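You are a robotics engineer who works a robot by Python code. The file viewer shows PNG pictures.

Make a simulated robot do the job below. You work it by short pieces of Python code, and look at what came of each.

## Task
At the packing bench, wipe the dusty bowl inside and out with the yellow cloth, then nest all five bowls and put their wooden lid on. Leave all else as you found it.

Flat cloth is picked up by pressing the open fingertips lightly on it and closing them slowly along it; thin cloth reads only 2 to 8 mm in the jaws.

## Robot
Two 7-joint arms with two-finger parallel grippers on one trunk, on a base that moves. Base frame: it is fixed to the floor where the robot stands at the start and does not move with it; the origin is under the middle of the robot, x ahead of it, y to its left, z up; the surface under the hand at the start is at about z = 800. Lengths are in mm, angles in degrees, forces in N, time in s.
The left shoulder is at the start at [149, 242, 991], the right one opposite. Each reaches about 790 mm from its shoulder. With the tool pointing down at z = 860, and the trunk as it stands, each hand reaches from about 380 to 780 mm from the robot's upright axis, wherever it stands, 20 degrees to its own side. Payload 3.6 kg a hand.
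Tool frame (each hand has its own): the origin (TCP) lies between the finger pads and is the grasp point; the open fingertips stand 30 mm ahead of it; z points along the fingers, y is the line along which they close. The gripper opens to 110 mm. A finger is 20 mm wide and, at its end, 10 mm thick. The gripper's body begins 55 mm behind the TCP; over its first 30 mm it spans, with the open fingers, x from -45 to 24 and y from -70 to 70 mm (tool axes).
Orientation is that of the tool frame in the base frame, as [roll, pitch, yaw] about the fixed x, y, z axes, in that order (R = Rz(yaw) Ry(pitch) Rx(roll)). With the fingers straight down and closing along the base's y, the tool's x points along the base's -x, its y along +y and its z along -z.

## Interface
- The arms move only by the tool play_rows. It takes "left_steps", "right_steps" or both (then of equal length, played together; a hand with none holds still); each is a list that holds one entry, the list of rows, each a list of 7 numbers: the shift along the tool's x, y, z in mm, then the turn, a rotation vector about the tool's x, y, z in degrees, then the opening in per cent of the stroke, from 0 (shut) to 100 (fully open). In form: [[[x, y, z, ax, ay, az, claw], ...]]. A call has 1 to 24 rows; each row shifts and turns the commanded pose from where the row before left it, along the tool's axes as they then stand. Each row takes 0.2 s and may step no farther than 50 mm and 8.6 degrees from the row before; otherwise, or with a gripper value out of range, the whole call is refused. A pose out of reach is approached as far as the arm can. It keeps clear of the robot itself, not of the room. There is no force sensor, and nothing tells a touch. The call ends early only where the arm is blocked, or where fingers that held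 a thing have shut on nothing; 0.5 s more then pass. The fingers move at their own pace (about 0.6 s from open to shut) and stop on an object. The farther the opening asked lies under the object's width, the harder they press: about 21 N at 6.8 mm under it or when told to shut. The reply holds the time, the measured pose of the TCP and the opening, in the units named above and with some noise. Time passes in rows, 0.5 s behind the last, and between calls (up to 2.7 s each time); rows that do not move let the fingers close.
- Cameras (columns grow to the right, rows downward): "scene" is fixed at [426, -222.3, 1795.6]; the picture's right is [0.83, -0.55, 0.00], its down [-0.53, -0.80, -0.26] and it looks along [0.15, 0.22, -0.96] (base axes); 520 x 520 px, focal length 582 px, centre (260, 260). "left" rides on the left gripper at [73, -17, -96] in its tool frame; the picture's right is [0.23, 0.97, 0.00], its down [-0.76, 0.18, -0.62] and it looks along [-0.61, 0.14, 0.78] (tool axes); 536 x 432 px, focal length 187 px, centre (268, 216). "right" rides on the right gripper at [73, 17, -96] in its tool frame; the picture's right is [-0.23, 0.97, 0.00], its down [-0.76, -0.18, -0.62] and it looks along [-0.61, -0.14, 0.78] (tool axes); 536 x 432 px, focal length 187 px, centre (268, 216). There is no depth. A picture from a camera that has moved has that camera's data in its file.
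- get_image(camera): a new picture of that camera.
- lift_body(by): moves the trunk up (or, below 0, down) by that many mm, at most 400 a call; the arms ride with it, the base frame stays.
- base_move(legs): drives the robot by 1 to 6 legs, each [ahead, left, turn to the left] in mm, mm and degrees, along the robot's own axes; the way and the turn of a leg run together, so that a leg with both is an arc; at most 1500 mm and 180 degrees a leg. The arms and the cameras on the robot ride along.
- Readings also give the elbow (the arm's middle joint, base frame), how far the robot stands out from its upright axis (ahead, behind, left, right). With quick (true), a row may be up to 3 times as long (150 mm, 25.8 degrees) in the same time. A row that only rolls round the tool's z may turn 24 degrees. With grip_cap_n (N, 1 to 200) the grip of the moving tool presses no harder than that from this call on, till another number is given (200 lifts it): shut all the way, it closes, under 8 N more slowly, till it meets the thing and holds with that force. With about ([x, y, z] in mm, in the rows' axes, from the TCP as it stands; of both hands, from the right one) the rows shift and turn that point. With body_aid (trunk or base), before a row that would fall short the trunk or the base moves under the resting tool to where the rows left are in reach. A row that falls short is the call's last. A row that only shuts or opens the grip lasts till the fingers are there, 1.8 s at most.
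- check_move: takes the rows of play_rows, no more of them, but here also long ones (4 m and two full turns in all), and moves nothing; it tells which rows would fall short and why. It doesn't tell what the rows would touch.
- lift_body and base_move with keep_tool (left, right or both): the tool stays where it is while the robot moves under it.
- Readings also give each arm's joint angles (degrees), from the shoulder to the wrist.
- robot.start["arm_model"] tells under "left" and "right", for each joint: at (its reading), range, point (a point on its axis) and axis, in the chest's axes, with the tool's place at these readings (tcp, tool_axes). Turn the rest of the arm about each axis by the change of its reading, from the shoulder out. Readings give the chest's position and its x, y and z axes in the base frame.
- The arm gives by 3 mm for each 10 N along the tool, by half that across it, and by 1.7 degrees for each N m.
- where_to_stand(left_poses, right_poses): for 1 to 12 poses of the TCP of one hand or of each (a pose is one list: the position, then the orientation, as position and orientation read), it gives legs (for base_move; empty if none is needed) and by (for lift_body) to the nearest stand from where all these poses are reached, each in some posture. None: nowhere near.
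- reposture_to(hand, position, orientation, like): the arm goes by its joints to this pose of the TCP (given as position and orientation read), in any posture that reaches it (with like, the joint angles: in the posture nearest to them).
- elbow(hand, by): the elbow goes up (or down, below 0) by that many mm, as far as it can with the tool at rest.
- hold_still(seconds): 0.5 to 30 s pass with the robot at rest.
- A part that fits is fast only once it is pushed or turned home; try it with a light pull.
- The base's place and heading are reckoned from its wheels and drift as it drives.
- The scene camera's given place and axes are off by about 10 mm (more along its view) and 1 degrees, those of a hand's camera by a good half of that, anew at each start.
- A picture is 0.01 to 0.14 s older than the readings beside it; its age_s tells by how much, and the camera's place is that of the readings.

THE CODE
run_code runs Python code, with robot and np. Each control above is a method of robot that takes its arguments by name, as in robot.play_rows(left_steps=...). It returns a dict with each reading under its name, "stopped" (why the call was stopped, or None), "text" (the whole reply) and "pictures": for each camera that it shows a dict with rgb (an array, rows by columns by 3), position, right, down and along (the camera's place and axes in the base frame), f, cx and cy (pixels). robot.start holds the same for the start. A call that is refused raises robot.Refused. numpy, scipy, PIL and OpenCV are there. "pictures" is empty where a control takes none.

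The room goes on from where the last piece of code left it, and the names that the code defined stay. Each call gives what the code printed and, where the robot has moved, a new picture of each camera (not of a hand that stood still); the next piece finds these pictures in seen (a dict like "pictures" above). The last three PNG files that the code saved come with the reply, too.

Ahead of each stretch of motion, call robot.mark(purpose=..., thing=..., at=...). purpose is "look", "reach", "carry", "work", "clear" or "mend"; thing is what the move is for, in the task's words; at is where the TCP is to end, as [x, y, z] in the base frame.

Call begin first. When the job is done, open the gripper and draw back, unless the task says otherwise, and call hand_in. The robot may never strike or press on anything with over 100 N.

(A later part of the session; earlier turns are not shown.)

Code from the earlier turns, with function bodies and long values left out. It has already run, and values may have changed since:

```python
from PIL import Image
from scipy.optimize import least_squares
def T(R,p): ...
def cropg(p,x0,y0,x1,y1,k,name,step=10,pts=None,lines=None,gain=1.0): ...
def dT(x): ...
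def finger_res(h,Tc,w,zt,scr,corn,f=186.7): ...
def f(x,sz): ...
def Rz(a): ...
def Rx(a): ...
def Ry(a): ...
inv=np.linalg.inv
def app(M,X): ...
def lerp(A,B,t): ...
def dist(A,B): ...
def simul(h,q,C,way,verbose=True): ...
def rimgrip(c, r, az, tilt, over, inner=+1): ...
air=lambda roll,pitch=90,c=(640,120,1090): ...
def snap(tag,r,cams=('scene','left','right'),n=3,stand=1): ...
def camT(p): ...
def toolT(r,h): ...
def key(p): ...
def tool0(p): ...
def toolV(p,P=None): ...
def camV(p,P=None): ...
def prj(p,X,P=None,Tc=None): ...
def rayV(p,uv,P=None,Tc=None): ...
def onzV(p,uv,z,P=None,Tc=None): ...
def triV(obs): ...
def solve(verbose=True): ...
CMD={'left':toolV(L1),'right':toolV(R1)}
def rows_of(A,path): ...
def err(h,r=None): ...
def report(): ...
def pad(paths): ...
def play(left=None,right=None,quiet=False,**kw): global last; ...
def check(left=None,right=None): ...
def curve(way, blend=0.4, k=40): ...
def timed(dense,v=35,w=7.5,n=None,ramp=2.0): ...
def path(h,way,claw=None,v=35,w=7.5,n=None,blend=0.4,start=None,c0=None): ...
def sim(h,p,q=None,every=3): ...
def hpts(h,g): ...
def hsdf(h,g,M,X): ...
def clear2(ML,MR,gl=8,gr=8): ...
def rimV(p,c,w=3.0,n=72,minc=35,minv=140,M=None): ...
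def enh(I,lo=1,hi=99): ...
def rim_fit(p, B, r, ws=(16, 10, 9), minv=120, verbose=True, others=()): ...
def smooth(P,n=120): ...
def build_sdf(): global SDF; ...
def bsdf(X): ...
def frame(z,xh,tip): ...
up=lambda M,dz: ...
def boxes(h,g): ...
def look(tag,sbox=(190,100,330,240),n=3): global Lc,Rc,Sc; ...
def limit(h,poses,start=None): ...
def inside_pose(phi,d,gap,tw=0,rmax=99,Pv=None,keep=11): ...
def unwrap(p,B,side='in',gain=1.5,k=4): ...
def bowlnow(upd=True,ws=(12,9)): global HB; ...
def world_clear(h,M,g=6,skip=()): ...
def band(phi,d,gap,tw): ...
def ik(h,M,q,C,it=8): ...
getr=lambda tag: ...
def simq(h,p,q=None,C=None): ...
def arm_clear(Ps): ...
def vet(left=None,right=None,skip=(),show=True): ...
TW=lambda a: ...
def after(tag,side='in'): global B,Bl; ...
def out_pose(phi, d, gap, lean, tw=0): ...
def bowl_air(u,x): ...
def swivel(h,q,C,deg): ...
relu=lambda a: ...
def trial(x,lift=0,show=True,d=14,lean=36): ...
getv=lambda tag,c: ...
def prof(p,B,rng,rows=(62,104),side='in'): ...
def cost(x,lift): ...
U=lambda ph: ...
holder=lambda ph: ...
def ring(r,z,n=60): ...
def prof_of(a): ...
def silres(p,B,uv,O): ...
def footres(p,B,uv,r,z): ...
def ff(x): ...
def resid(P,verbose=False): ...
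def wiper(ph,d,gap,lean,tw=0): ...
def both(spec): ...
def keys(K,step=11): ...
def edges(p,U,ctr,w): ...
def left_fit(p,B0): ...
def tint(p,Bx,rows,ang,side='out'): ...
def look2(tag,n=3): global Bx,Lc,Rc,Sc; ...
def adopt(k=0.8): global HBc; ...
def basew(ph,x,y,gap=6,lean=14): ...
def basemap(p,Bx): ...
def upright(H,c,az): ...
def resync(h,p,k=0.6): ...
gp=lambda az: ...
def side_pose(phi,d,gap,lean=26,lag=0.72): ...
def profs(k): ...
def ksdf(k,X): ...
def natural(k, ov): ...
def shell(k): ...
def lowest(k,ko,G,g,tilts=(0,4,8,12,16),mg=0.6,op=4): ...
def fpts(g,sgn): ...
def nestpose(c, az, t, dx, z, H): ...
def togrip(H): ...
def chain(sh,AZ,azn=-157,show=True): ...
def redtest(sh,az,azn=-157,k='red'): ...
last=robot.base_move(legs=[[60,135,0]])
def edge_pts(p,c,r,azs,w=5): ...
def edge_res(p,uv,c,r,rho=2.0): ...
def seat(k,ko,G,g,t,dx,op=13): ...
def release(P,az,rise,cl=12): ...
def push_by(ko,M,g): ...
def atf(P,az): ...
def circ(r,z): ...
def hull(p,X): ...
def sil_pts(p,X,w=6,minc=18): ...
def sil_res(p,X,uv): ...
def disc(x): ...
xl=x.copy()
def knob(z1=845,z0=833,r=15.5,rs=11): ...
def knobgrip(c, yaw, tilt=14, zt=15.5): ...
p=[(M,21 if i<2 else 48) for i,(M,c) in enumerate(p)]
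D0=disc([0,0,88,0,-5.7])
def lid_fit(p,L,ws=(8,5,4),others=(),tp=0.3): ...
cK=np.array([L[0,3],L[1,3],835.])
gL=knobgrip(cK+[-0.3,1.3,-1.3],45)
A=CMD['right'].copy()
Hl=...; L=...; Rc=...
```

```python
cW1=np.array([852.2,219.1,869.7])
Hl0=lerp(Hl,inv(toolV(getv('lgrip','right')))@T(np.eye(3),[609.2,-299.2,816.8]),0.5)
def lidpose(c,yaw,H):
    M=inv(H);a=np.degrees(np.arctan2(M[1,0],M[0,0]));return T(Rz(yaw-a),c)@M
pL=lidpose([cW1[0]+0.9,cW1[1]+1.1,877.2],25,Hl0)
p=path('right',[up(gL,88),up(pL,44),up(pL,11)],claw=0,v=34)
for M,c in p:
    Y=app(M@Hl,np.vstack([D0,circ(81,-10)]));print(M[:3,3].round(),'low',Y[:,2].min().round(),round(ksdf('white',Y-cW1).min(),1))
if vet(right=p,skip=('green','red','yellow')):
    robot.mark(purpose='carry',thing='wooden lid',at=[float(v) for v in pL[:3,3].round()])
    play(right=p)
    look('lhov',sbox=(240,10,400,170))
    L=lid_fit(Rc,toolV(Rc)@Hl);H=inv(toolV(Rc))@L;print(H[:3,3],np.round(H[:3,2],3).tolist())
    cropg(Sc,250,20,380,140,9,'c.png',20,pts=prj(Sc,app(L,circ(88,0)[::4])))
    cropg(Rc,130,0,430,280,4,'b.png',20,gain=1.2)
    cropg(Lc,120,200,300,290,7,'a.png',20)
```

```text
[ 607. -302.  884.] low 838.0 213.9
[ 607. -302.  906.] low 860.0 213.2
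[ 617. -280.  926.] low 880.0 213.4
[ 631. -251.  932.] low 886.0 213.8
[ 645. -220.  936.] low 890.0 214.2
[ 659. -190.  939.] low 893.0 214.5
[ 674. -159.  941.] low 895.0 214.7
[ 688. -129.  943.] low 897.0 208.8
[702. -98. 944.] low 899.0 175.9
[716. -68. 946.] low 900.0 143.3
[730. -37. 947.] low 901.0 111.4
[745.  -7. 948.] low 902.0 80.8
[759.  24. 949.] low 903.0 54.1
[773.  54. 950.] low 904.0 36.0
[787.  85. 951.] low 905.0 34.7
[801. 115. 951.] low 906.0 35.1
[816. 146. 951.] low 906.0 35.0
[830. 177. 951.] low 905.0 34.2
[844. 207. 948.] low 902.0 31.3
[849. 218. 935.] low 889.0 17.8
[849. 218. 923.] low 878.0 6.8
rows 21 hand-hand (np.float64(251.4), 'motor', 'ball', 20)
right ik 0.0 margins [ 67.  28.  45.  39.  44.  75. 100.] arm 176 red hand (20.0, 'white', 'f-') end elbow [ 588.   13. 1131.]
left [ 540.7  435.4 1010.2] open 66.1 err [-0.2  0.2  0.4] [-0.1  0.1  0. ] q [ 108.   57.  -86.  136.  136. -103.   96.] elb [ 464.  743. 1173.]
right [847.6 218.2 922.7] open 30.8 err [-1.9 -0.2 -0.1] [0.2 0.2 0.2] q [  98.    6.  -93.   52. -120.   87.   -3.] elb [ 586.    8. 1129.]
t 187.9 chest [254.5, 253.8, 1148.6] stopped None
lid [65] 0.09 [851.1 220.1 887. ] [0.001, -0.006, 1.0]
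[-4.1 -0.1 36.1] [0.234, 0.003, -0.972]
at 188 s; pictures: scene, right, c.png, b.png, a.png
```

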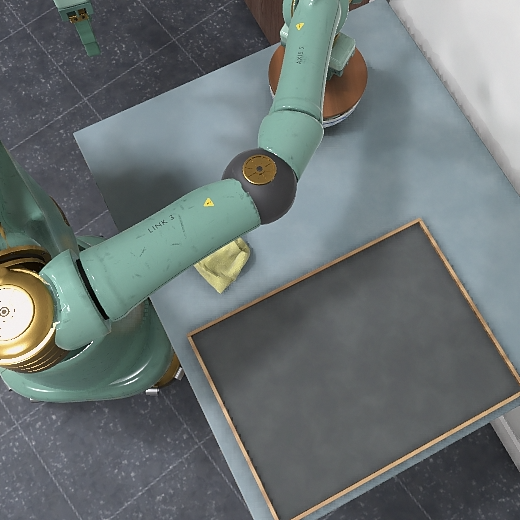

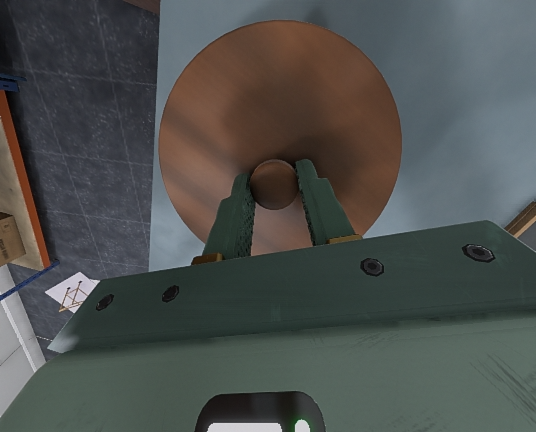

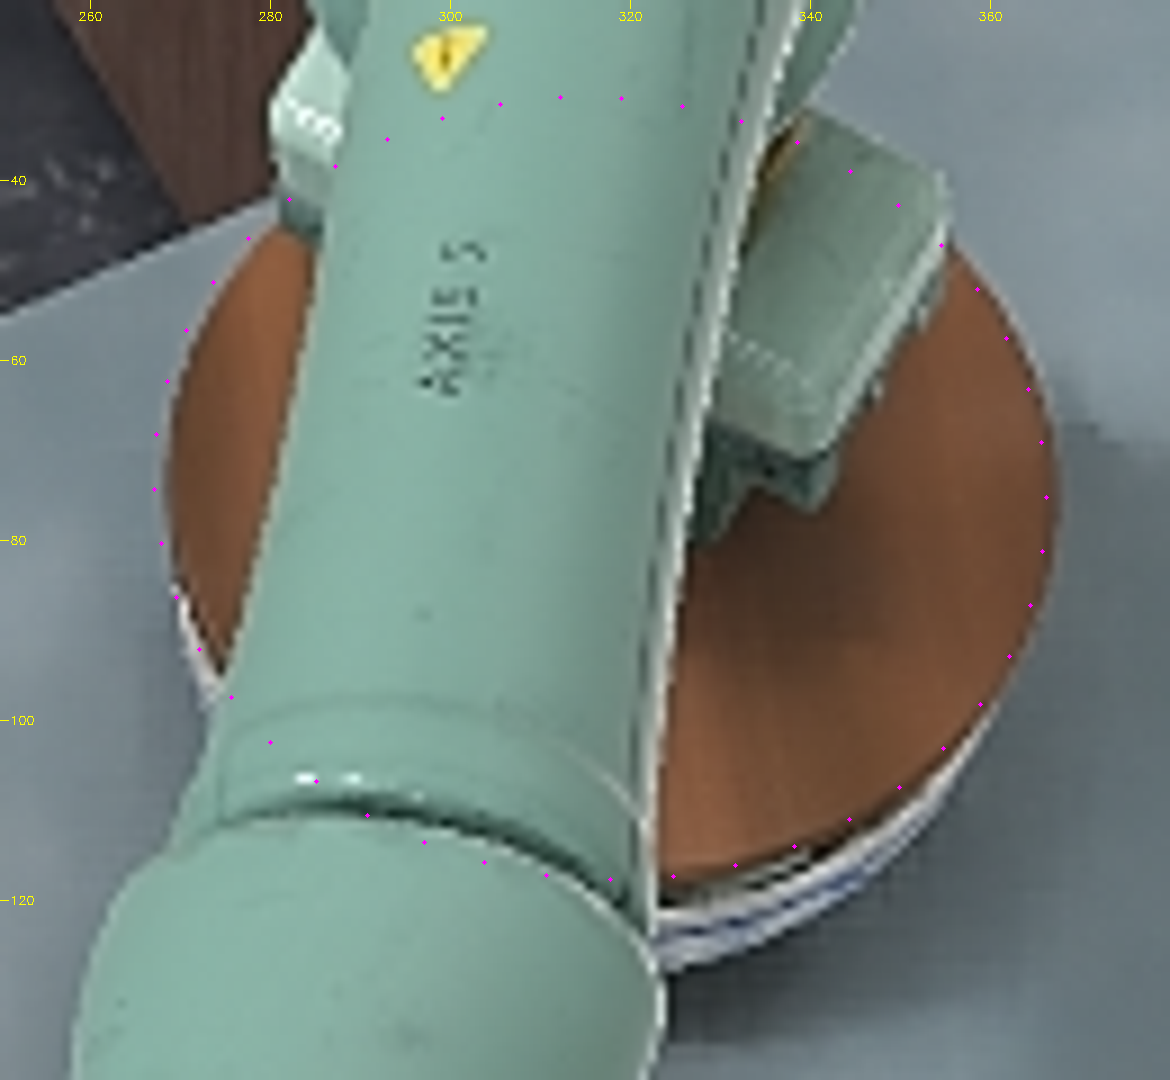

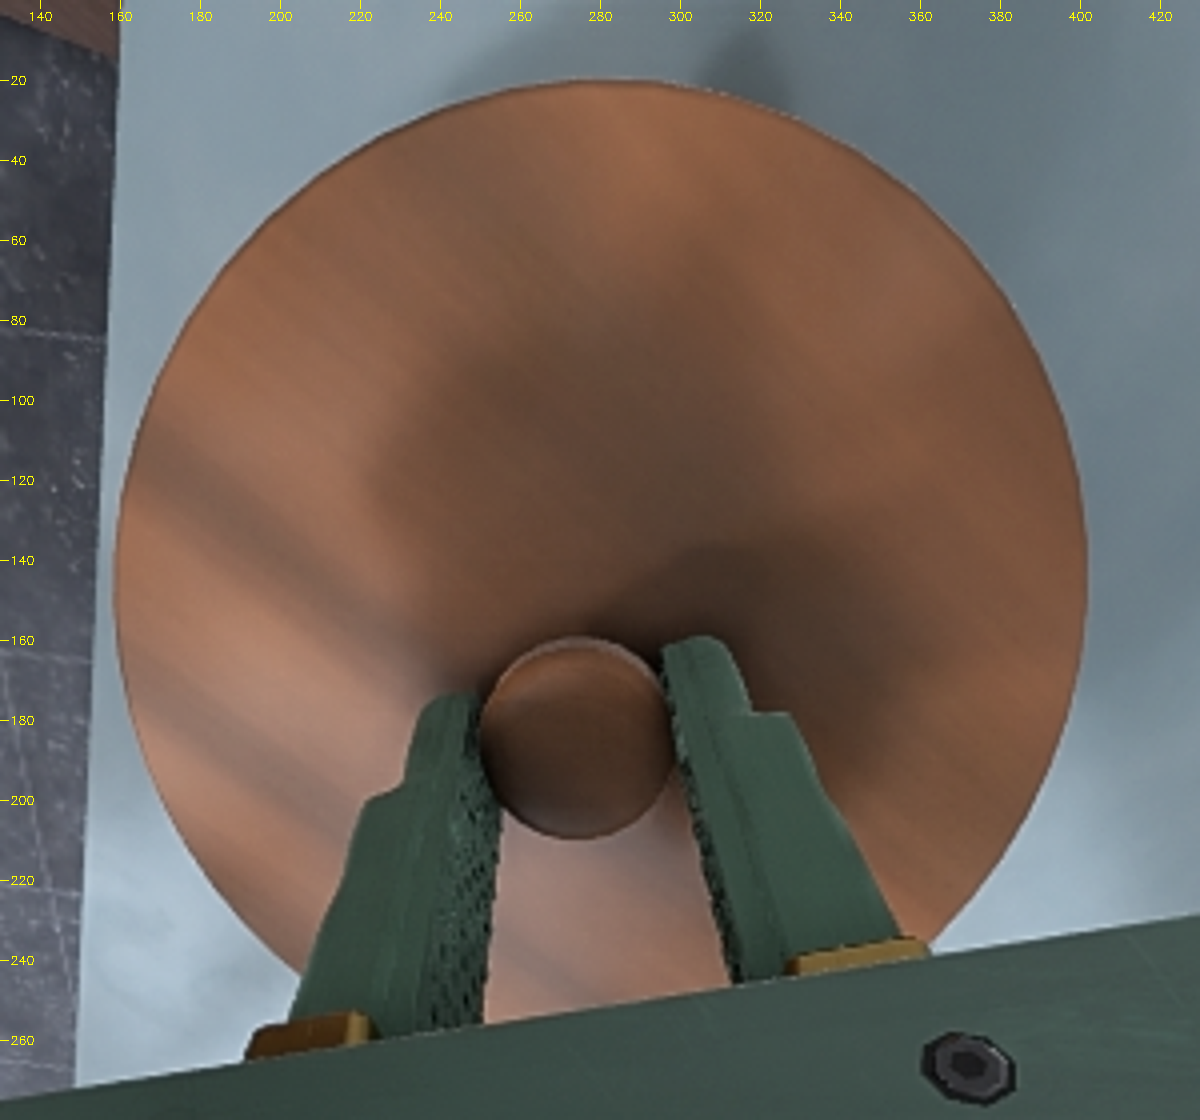

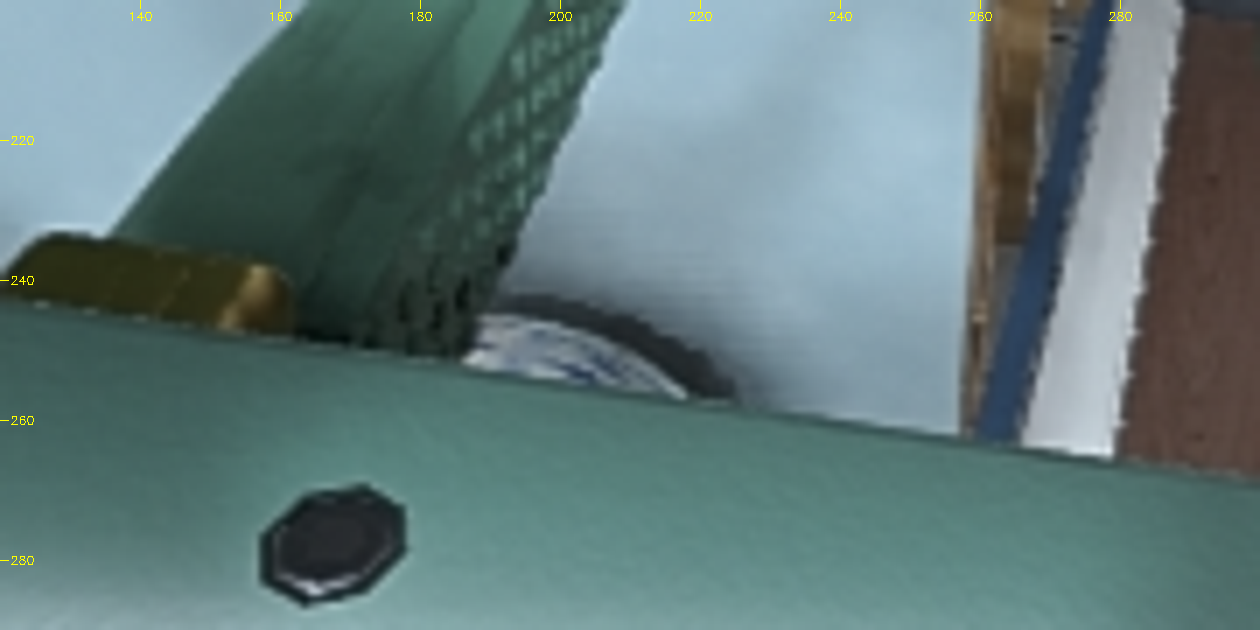

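```python
Sp=getv('lpre','scene')
def white_scene(Sp):
    uv=rimV(Sp,[cW1[0],cW1[1],cW1[2],84.4],2.6,120,30,170)
    P=np.array([onzV(Sp,u,869.7) for u in uv])
    o=least_squares(lambda x:np.hypot(P[:,0]-x[0],P[:,1]-x[1])-x[2],[852,219,84.4],loss='cauchy',f_scale=0.5);return o.x,len(uv)
print(white_scene(Sp),white_scene(getv('llift','scene')),white_scene(getv('bpre','scene')))
ws_=white_scene(Sp)[0]
def lid_scene(S,c,z):
    X=D0+[c[0],c[1],z];uv=sil_pts(S,X,3.2)
    o=least_squares(lambda x:sil_res(S,disc([x[0],x[1],x[2],z,z-5.7]),uv),[c[0],c[1],88],loss='cauchy',f_scale=0.3)
    return o.x,uv,o.fun
x_,uv,f=lid_scene(Sc,[852.5,219],887.7);print(x_,len(uv),np.round(f,1))
cropg(Sc,250,20,380,140,9,'c.png',20,pts=uv)
cropg(Sc,250,20,380,140,9,'b.png',20,pts=prj(Sc,np.vstack([circ(88,887.3)[::4],circ(88,882)[::4]])+[ws_[0],ws_[1],0]));
```

```text
(array([852.1, 218.3,  84.9]), 120) (array([852.1, 218.3,  84.9]), 120) (array([852.2, 218.3,  84.9]), 119)
[853.1 218.8  87.5] 39 [-0.2 -0.2 -0.1 -0.1  0.1 -0.1 -0.1 -0.   0.   0.1  0.2  0.2 -0.   0.1  0.1 -0.1 -0.   0.   0.1  0.2 -0.  -0.1 -0.1 -0.1  0.1  0.  -0.  -0.  -0.1 -0.1 -0.1
  0.   0.1  0.5  0.6 -0.   0.2  0.2 -0. ]
at 188 s; pictures: c.png, b.png
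```

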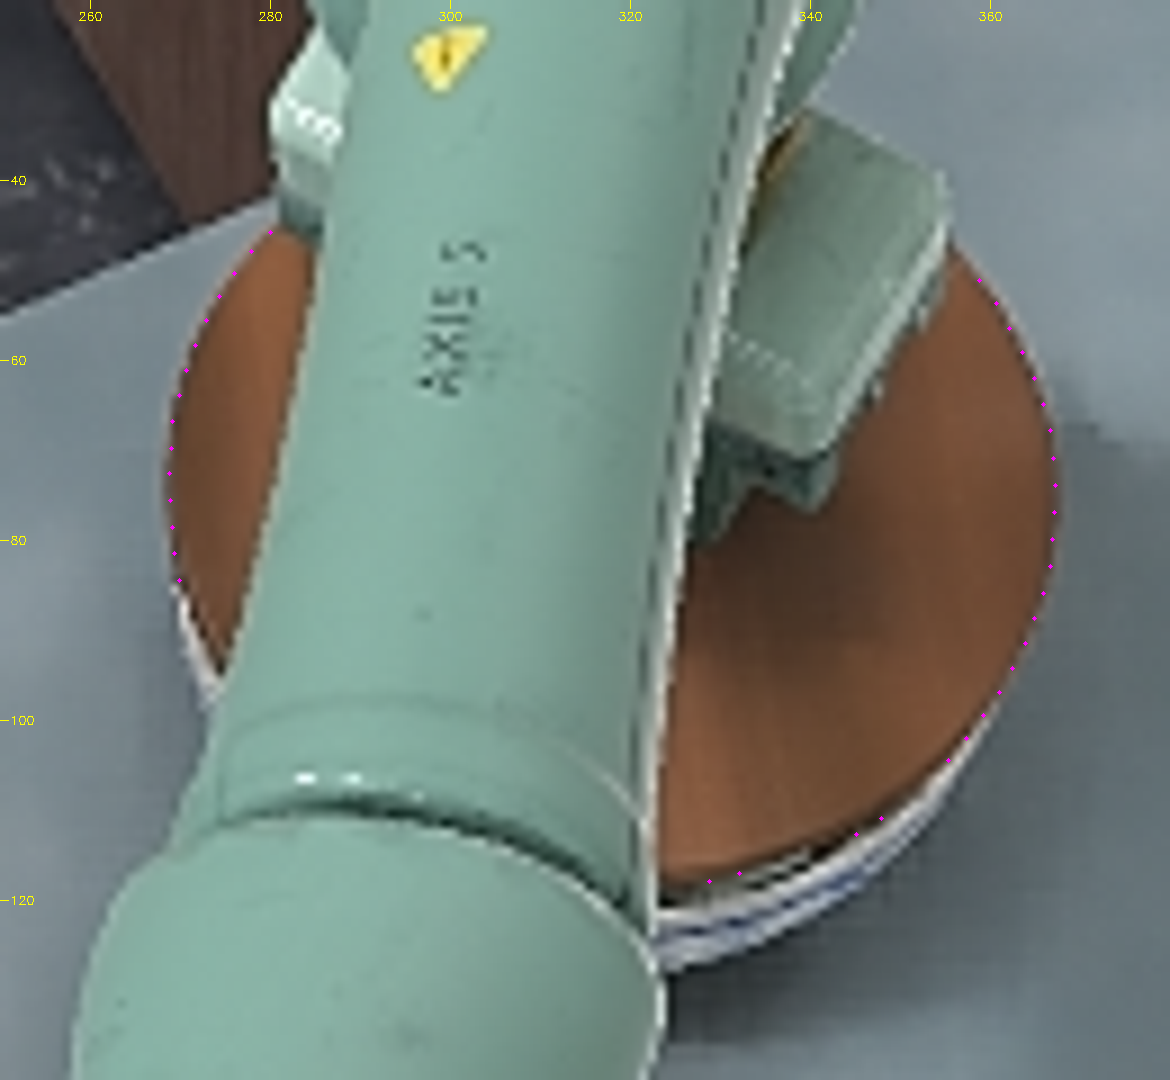

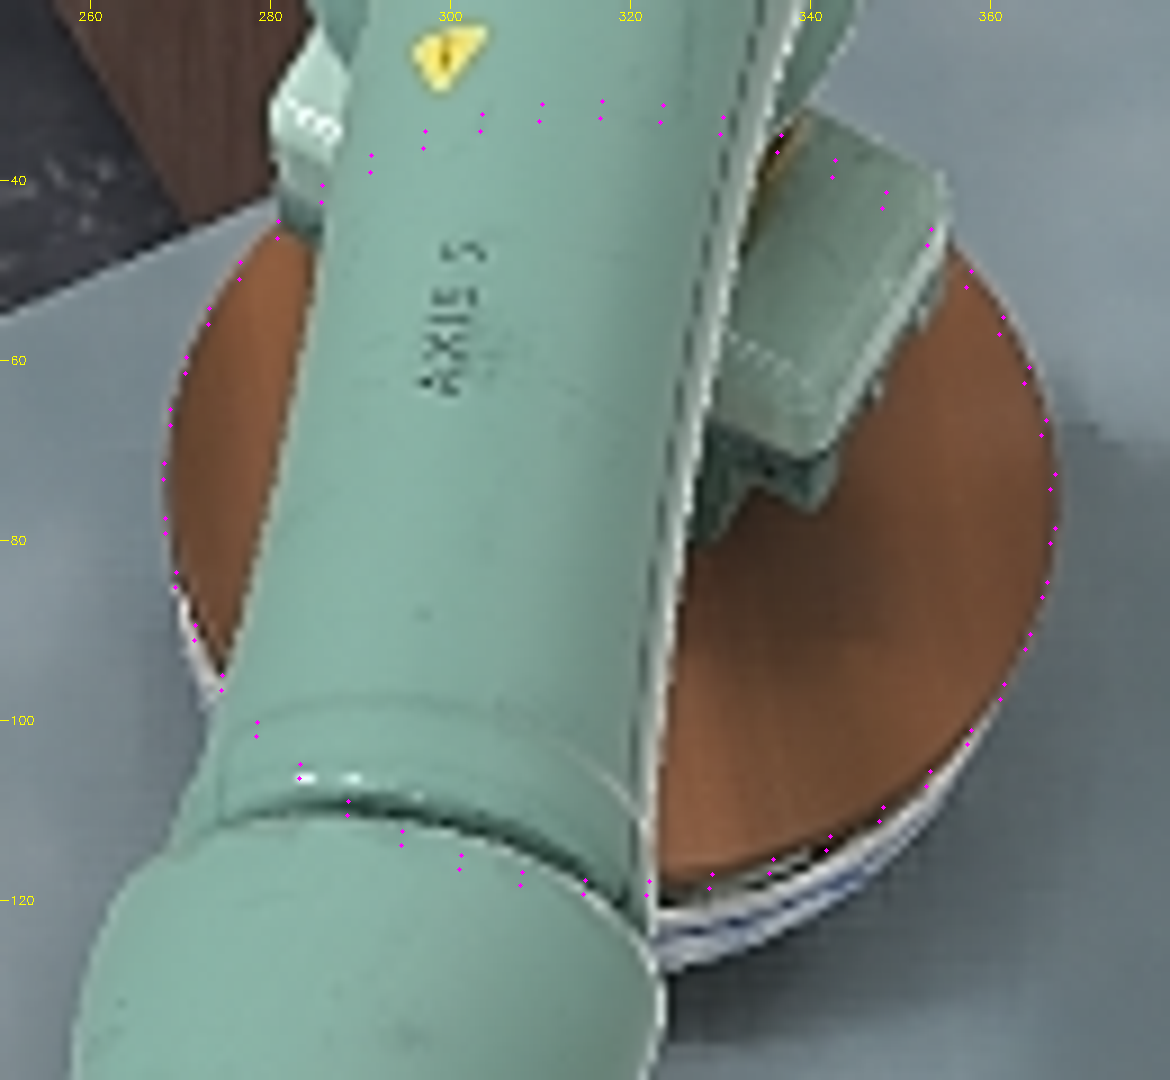

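```python
A=CMD['right'].copy();P0=A.copy();P0[:3,3]+=[-0.4,-0.6,0];Rh=Rc
robot.mark(purpose='carry',thing='wooden lid',at=[float(v) for v in up(P0,-12)[:3,3].round()])
play(right=[(up(P0,-z),0) for z in (4,8,11,13,14.5,16,17)])
look('lset',sbox=(240,10,400,170))
L=lid_fit(Rc,toolV(Rc)@H);H2=inv(toolV(Rc))@L;print(H2[:3,3],np.round(H2[:3,2],3).tolist())
x_,uv,f=lid_scene(Sc,[852.5,219],L[2,3]+0.7);print(x_,len(uv))
cropg(Sc,250,20,380,140,9,'c.png',20)
cropg(Rc,130,0,430,280,4,'b.png',20,gain=1.2)
print(toolV(Rh)[:3,3],toolV(Rc)[:3,3])
```

```text
left [ 540.4  435.2 1010.4] open 66.1 err [-0.5 -0.   0.6] [-0.   0.1  0. ] q [ 108.   57.  -86.  136.  136. -103.   96.] elb [ 464.  743. 1173.]
right [846.8 216.4 909.3] open 30.8 err [-2.2 -1.1  3.1] [0.2 0.2 0.2] q [  96.    6.  -93.   52. -121.   86.   -3.] elb [ 584.    8. 1123.]
t 189.5 chest [254.1, 253.6, 1148.7] stopped None
lid [64] 0.09 [850.3 218.4 873.1] [-0.003, -0.006, 1.0]
[-4.1 -0.2 36.1] [0.23, 0.001, -0.973]
[853.2 218.2  87.4] 48
[847.1 217.9 923. ] [846.3 216.2 909.1]
at 190 s; pictures: scene, right, a.png, c.png, b.png
```

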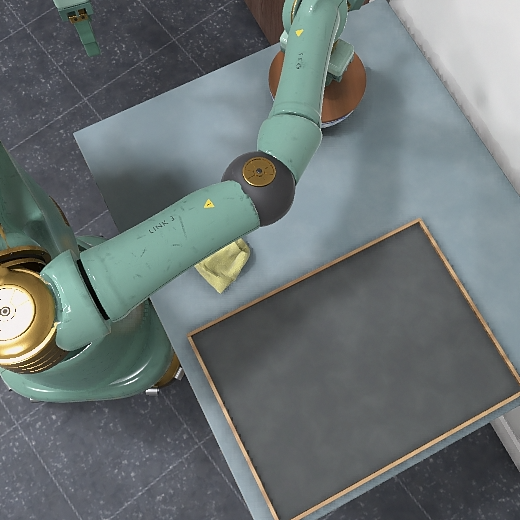

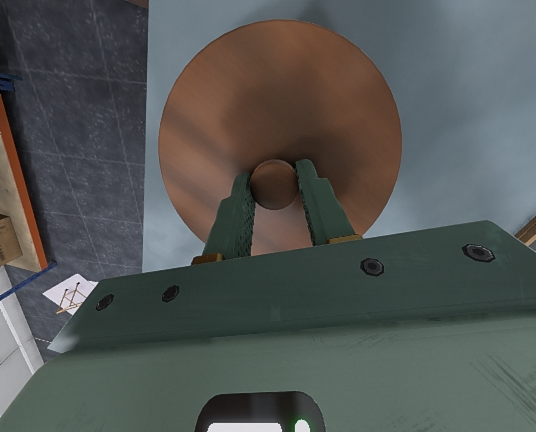

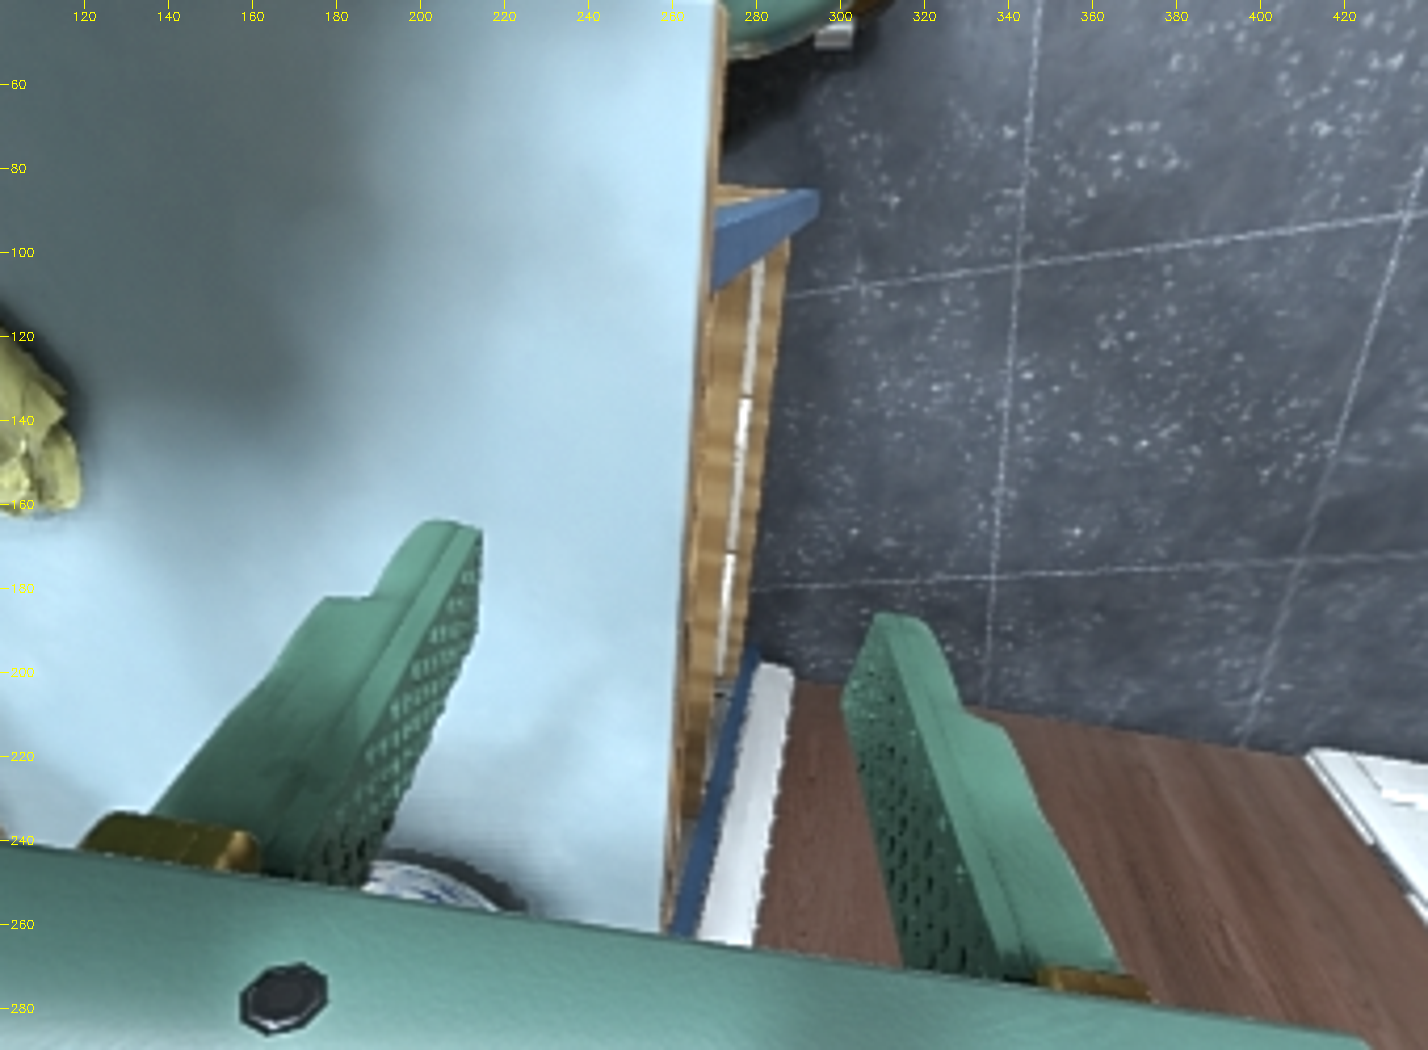

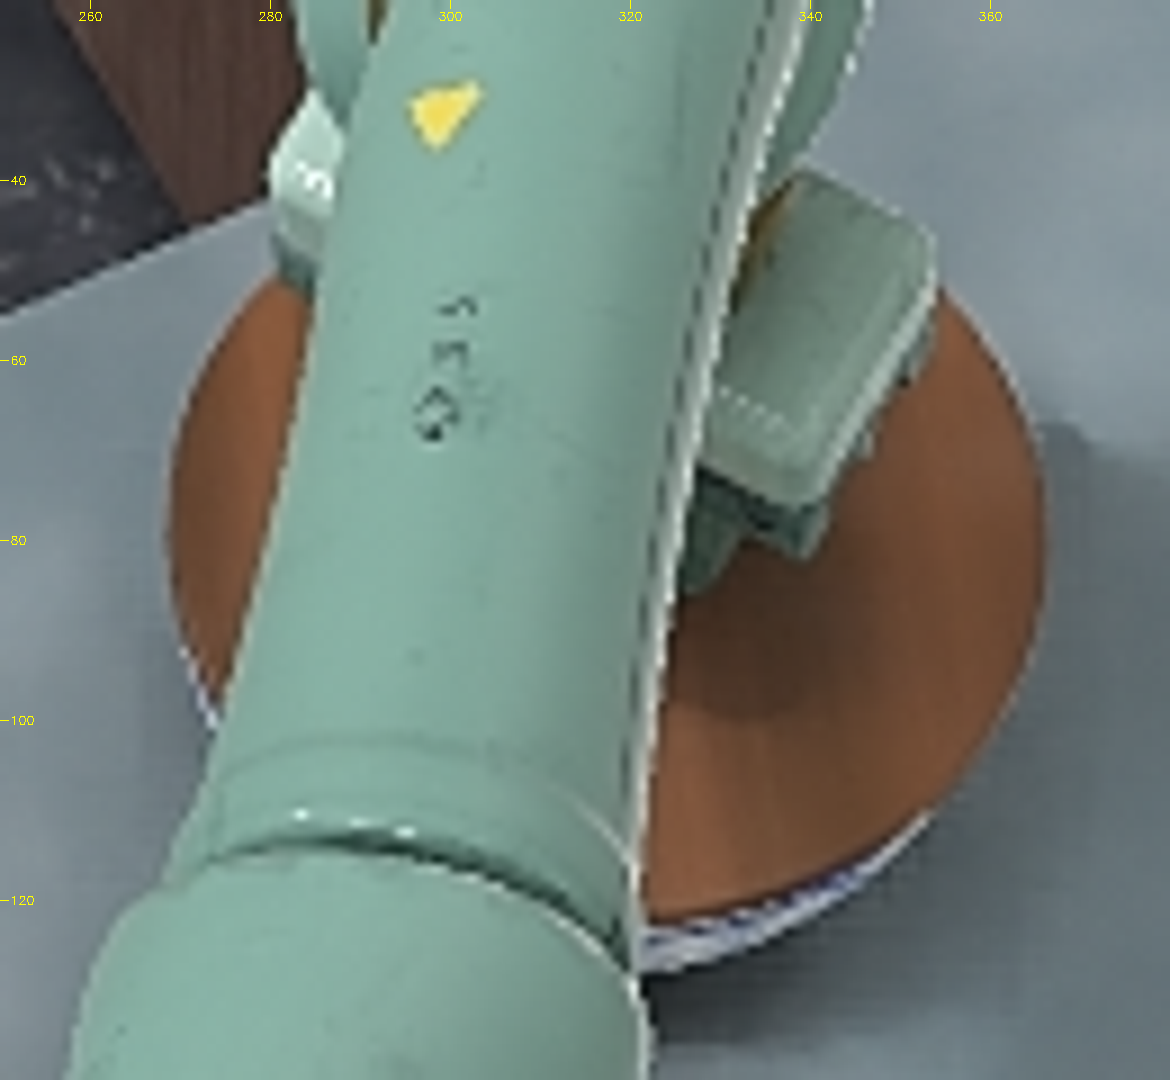

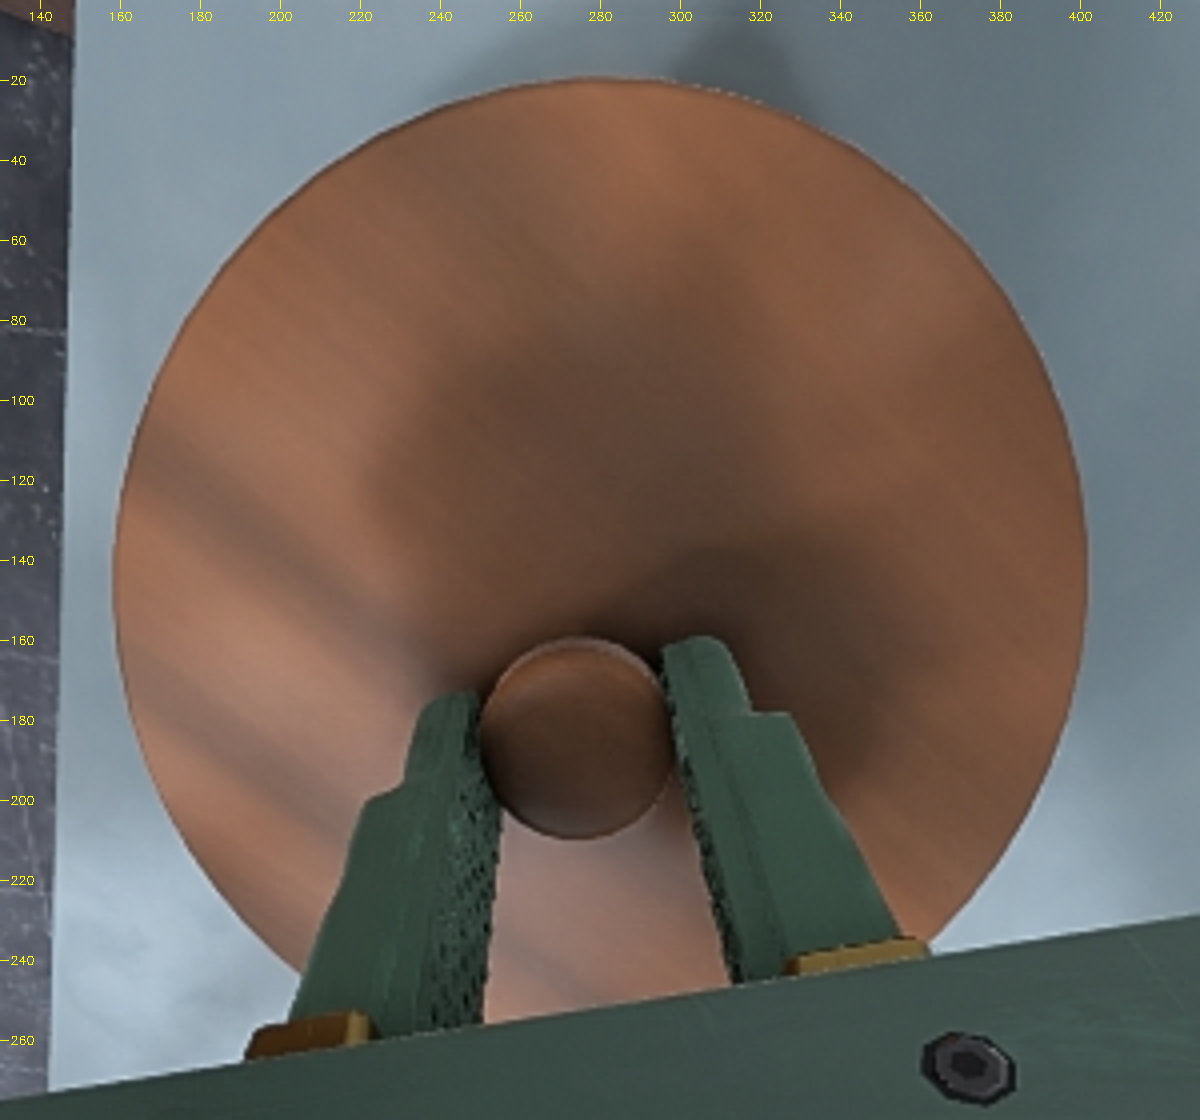

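```python
S1=Sc;R1_=Rc
robot.mark(purpose='work',thing='wooden lid',at=[float(v) for v in up(P0,-14)[:3,3].round()])
play(right=[(up(P0,-z),0) for z in (18.8,20.3)])
look('lpress',sbox=(240,10,400,170))
L=lid_fit(Rc,toolV(Rc)@H);H2=inv(toolV(Rc))@L;print(H2[:3,3],np.round(H2[:3,2],3).tolist())
print(lid_scene(S1,[852.5,219],875)[0],lid_scene(Sc,[852.5,219],875)[0])
Image.fromarray(np.hstack([cropg(q,255,30,380,140,6,None,20) for q in (S1,Sc)])).save('c.png')
```

```text
left [ 540.1  435.  1010.4] open 66.1 err [-0.3  0.   1. ] [-0.  0.  0.] q [ 108.   57.  -86.  136.  136. -103.   96.] elb [ 464.  743. 1173.]
right [846.8 216.4 909.2] open 30.8 err [-1.8 -0.8  6.7] [0.4 0.  0.2] q [  96.    6.  -93.   52. -121.   85.   -2.] elb [ 587.   12. 1121.]
t 190.1 chest [254.8, 254.2, 1149.8] stopped None
lid [64] 0.09 [851.2 218.7 872.7] [-0.003, -0.007, 1.0]
[-4.1 -0.1 36.1] [0.233, 0.001, -0.973]
[852.7 217.6  87.3] [852.7 217.7  87.3]
at 190 s; pictures: scene, a.png, b.png, c.png
```

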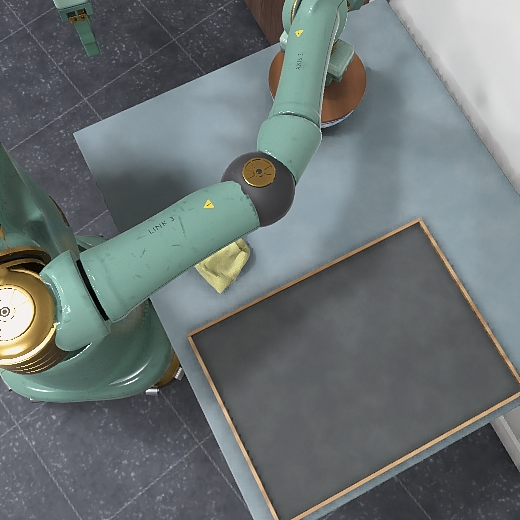

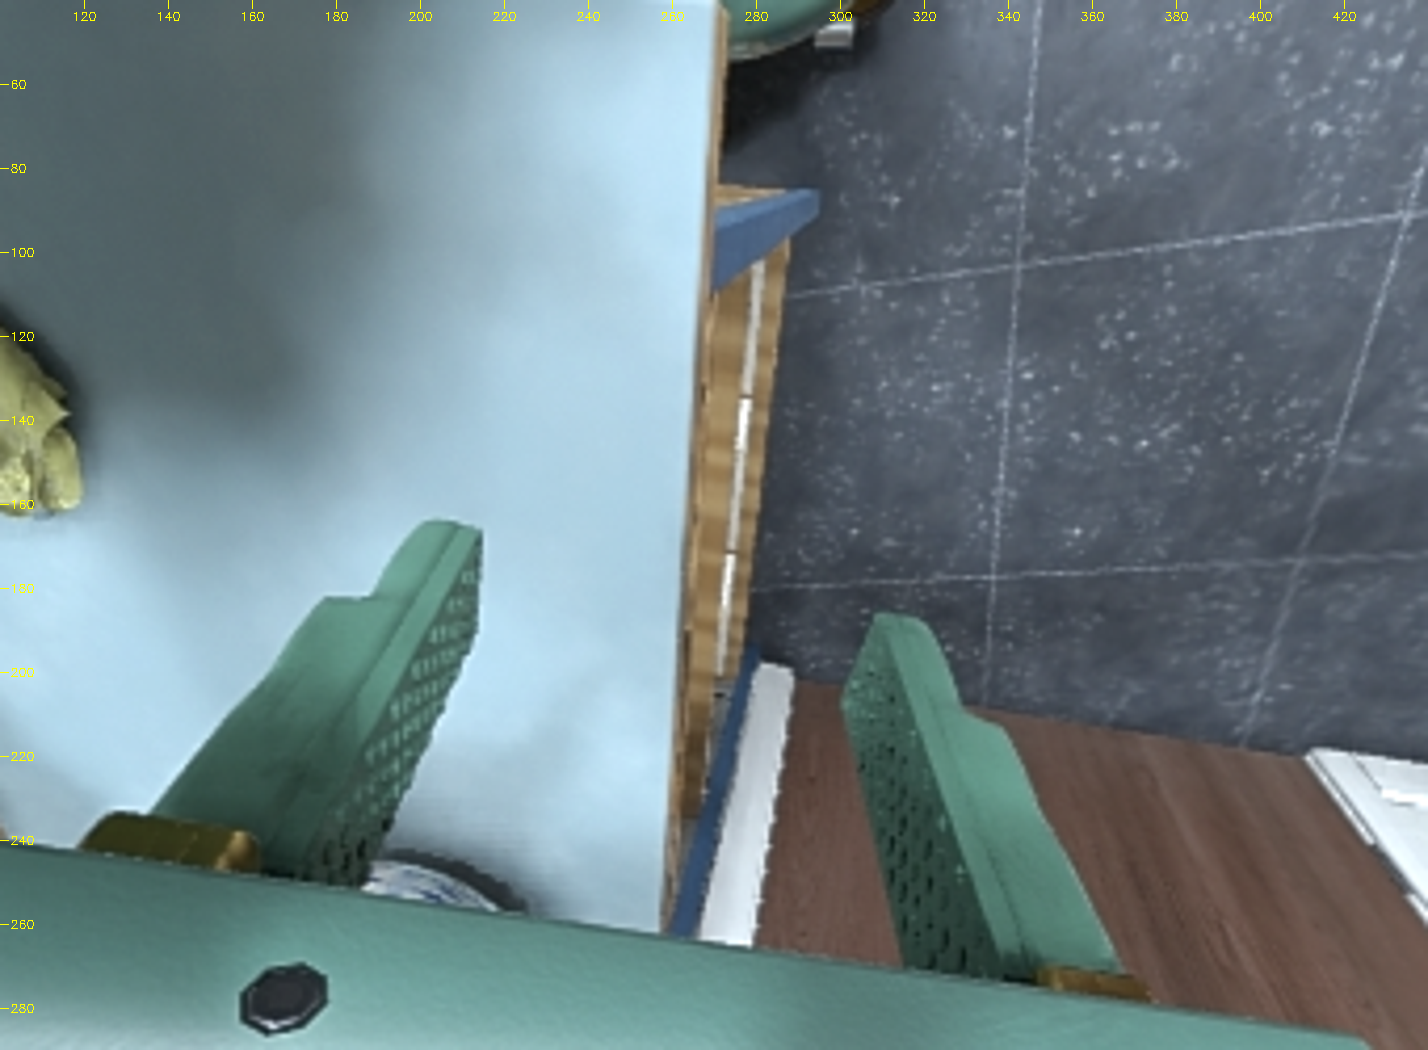

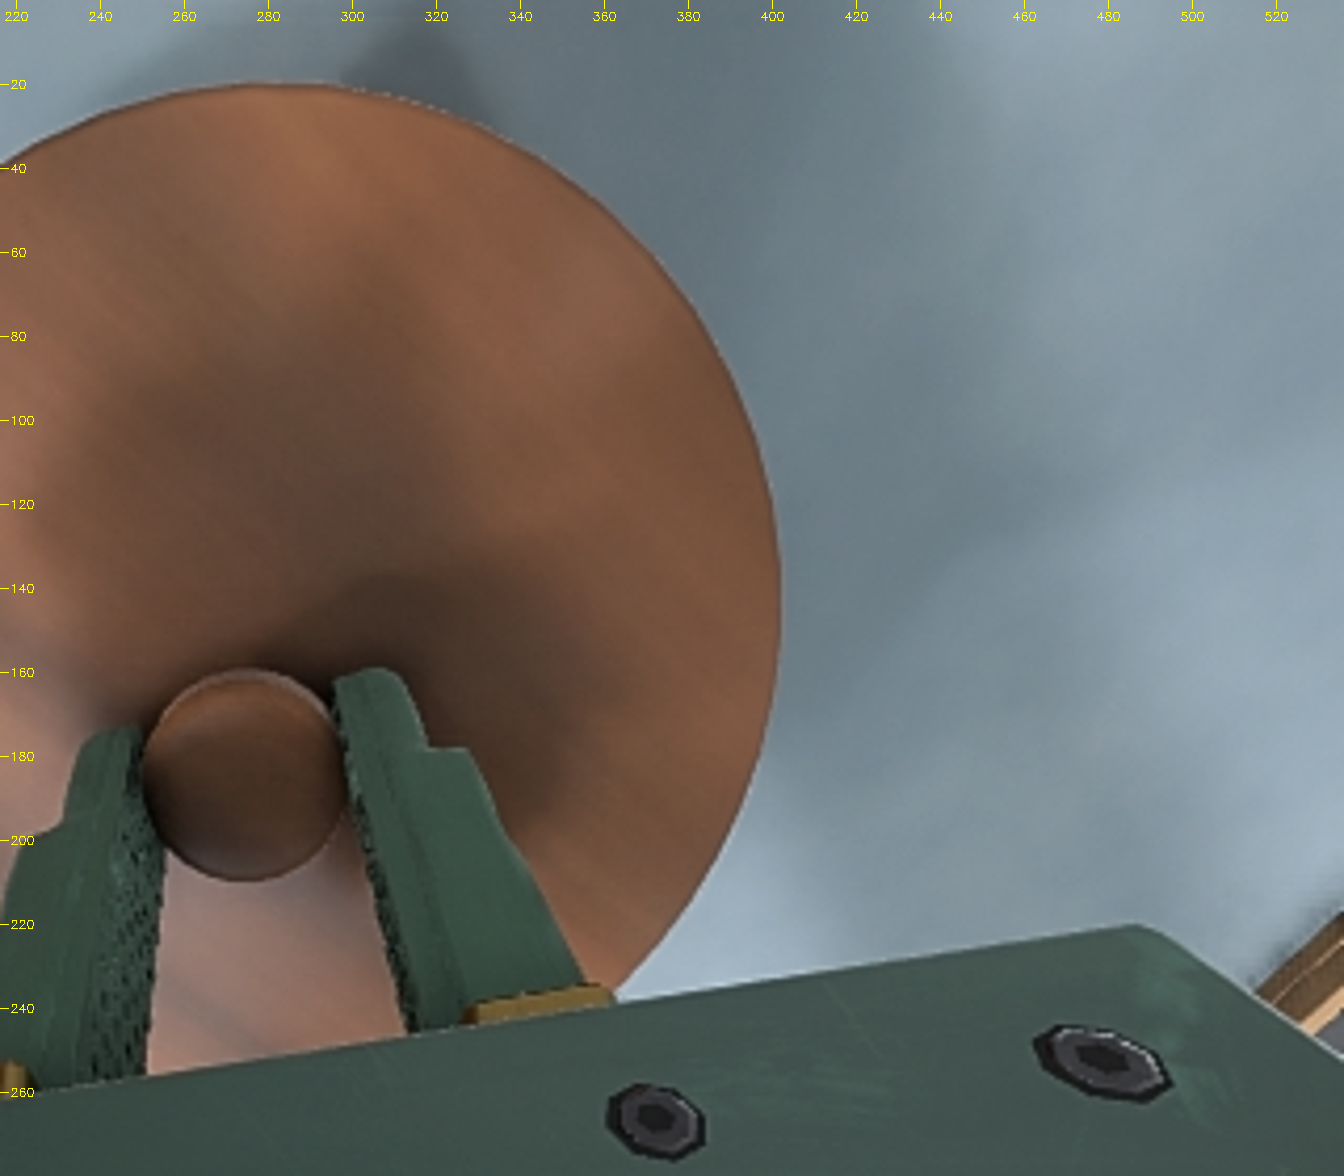

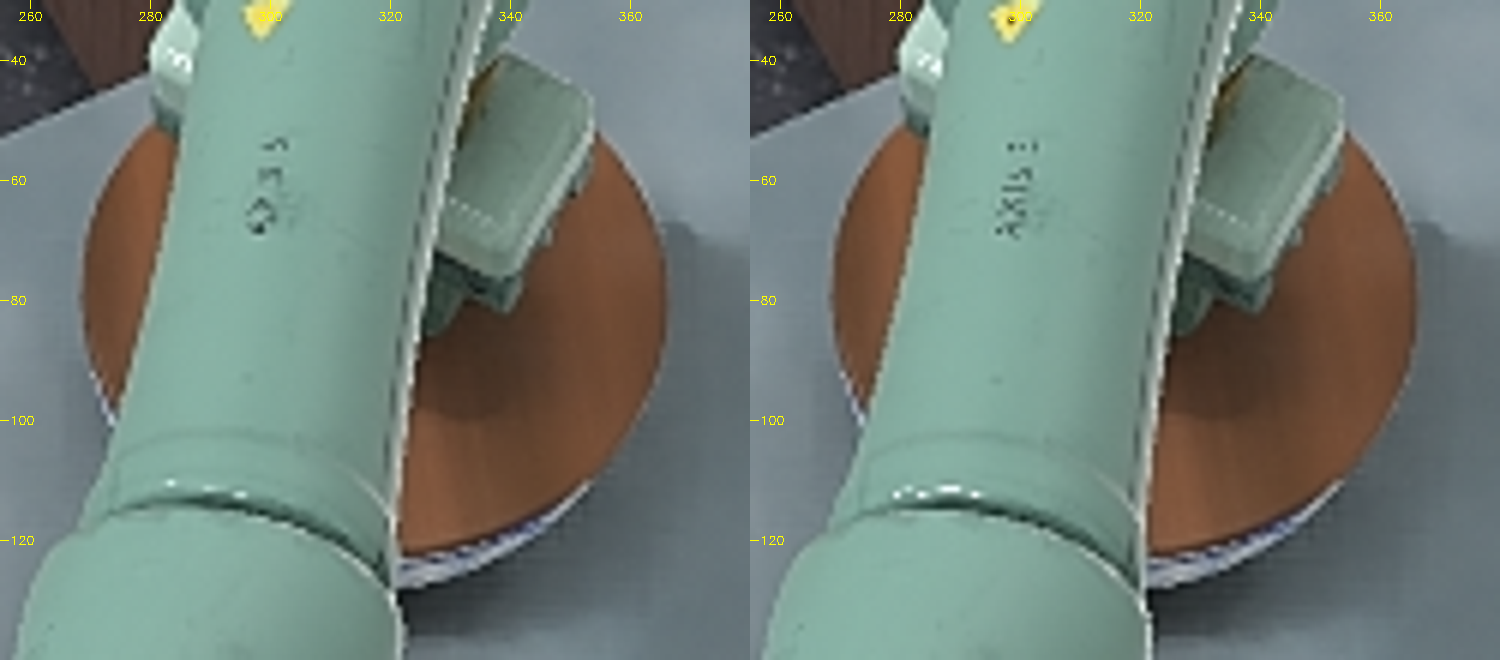

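```python
P1=up(P0,-15.5)
E=P1.copy();E[:3,3]=[640,-70,1010]
A=up(P1,70);A[:2,3]+=[-14,-7]
p=[(up(P0,-16.5),0),(P1,50),(up(P1,3),50)]
p2=path('right',[A,E],claw=60,v=38,start=p[-1][0])
if vet(right=p+p2,skip=('green','red','yellow','white')):
    robot.mark(purpose='clear',thing='wooden lid',at=[640.,-70.,1010.])
    play(right=p+p2[:2])
    V=snap('lrel',last);Rc=V['right']
    L=lid_fit(Rc,T(np.eye(3),[851.5,218.5,874]))
    cropg(Rc,130,0,430,280,4,'b.png',20,gain=1.2)
    if abs(L[2,3]-874)<3 and L[2,2]>0.9995 and np.hypot(L[0,3]-852,L[1,3]-219)<3.5:
        play(right=p2[2:])
        V=snap('end',last);Sc=V['scene']
        print(lid_scene(Sc,[852.5,219],874.5)[0],ws_)
        cropg(Sc,250,20,380,140,9,'c.png',20)
        Image.fromarray(np.hstack([cropg(robot.start['pictures']['scene'],0,0,520,520,1.7,None,0),cropg(Sc,0,0,520,520,1.7,None,0)])).save('a.png')
```

```text
rows 16 hand-hand (np.float64(250.1), 'motor', 'ball', 0)
right ik 0.0 margins [ 58.  28.  53.  22.  43.  65. 164.] arm 164 white hand (149.4, 'bench', 'motor') end elbow [ 384. -280. 1167.]
left [ 540.3  435.3 1010.3] open 66.1 err [-0.2  0.3  0.9] [-0.   0.1  0. ] q [ 108.   57.  -86.  136.  136. -103.   96.] elb [ 464.  743. 1173.]
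right [840.7 214.4 949.7] open 66.0 err [-0.5  0.1  4.1] [-0.   0.2  0. ] q [ 101.    8.  -93.   56. -120.   90.   -2.] elb [ 588.   -3. 1146.]
t 191.5 chest [255.1, 254.4, 1149.7] stopped None
lid [75] 0.07 [851.5 219.1 872.9] [0.011, -0.006, 1.0]
left [ 540.4  435.  1010.4] open 66.1 err [-0.1  0.   0.9] [-0.   0.1  0. ] q [ 108.   57.  -86.  136.  136. -103.   96.] elb [ 464.  743. 1173.]
right [ 640.   -73.  1011.7] open 66.0 err [-0.4 -2.8  1.9] [-0.   0.2  0. ] q [ 112.   75.  -93.  122. -119.  100.   -9.] elb [ 379. -280. 1168.]
t 194.1 chest [255.2, 254.1, 1149.7] stopped None
[852.9 217.7  87.4] [852.1 218.3  84.9]
at 194 s; pictures: scene, right, b.png, c.png, a.png
```

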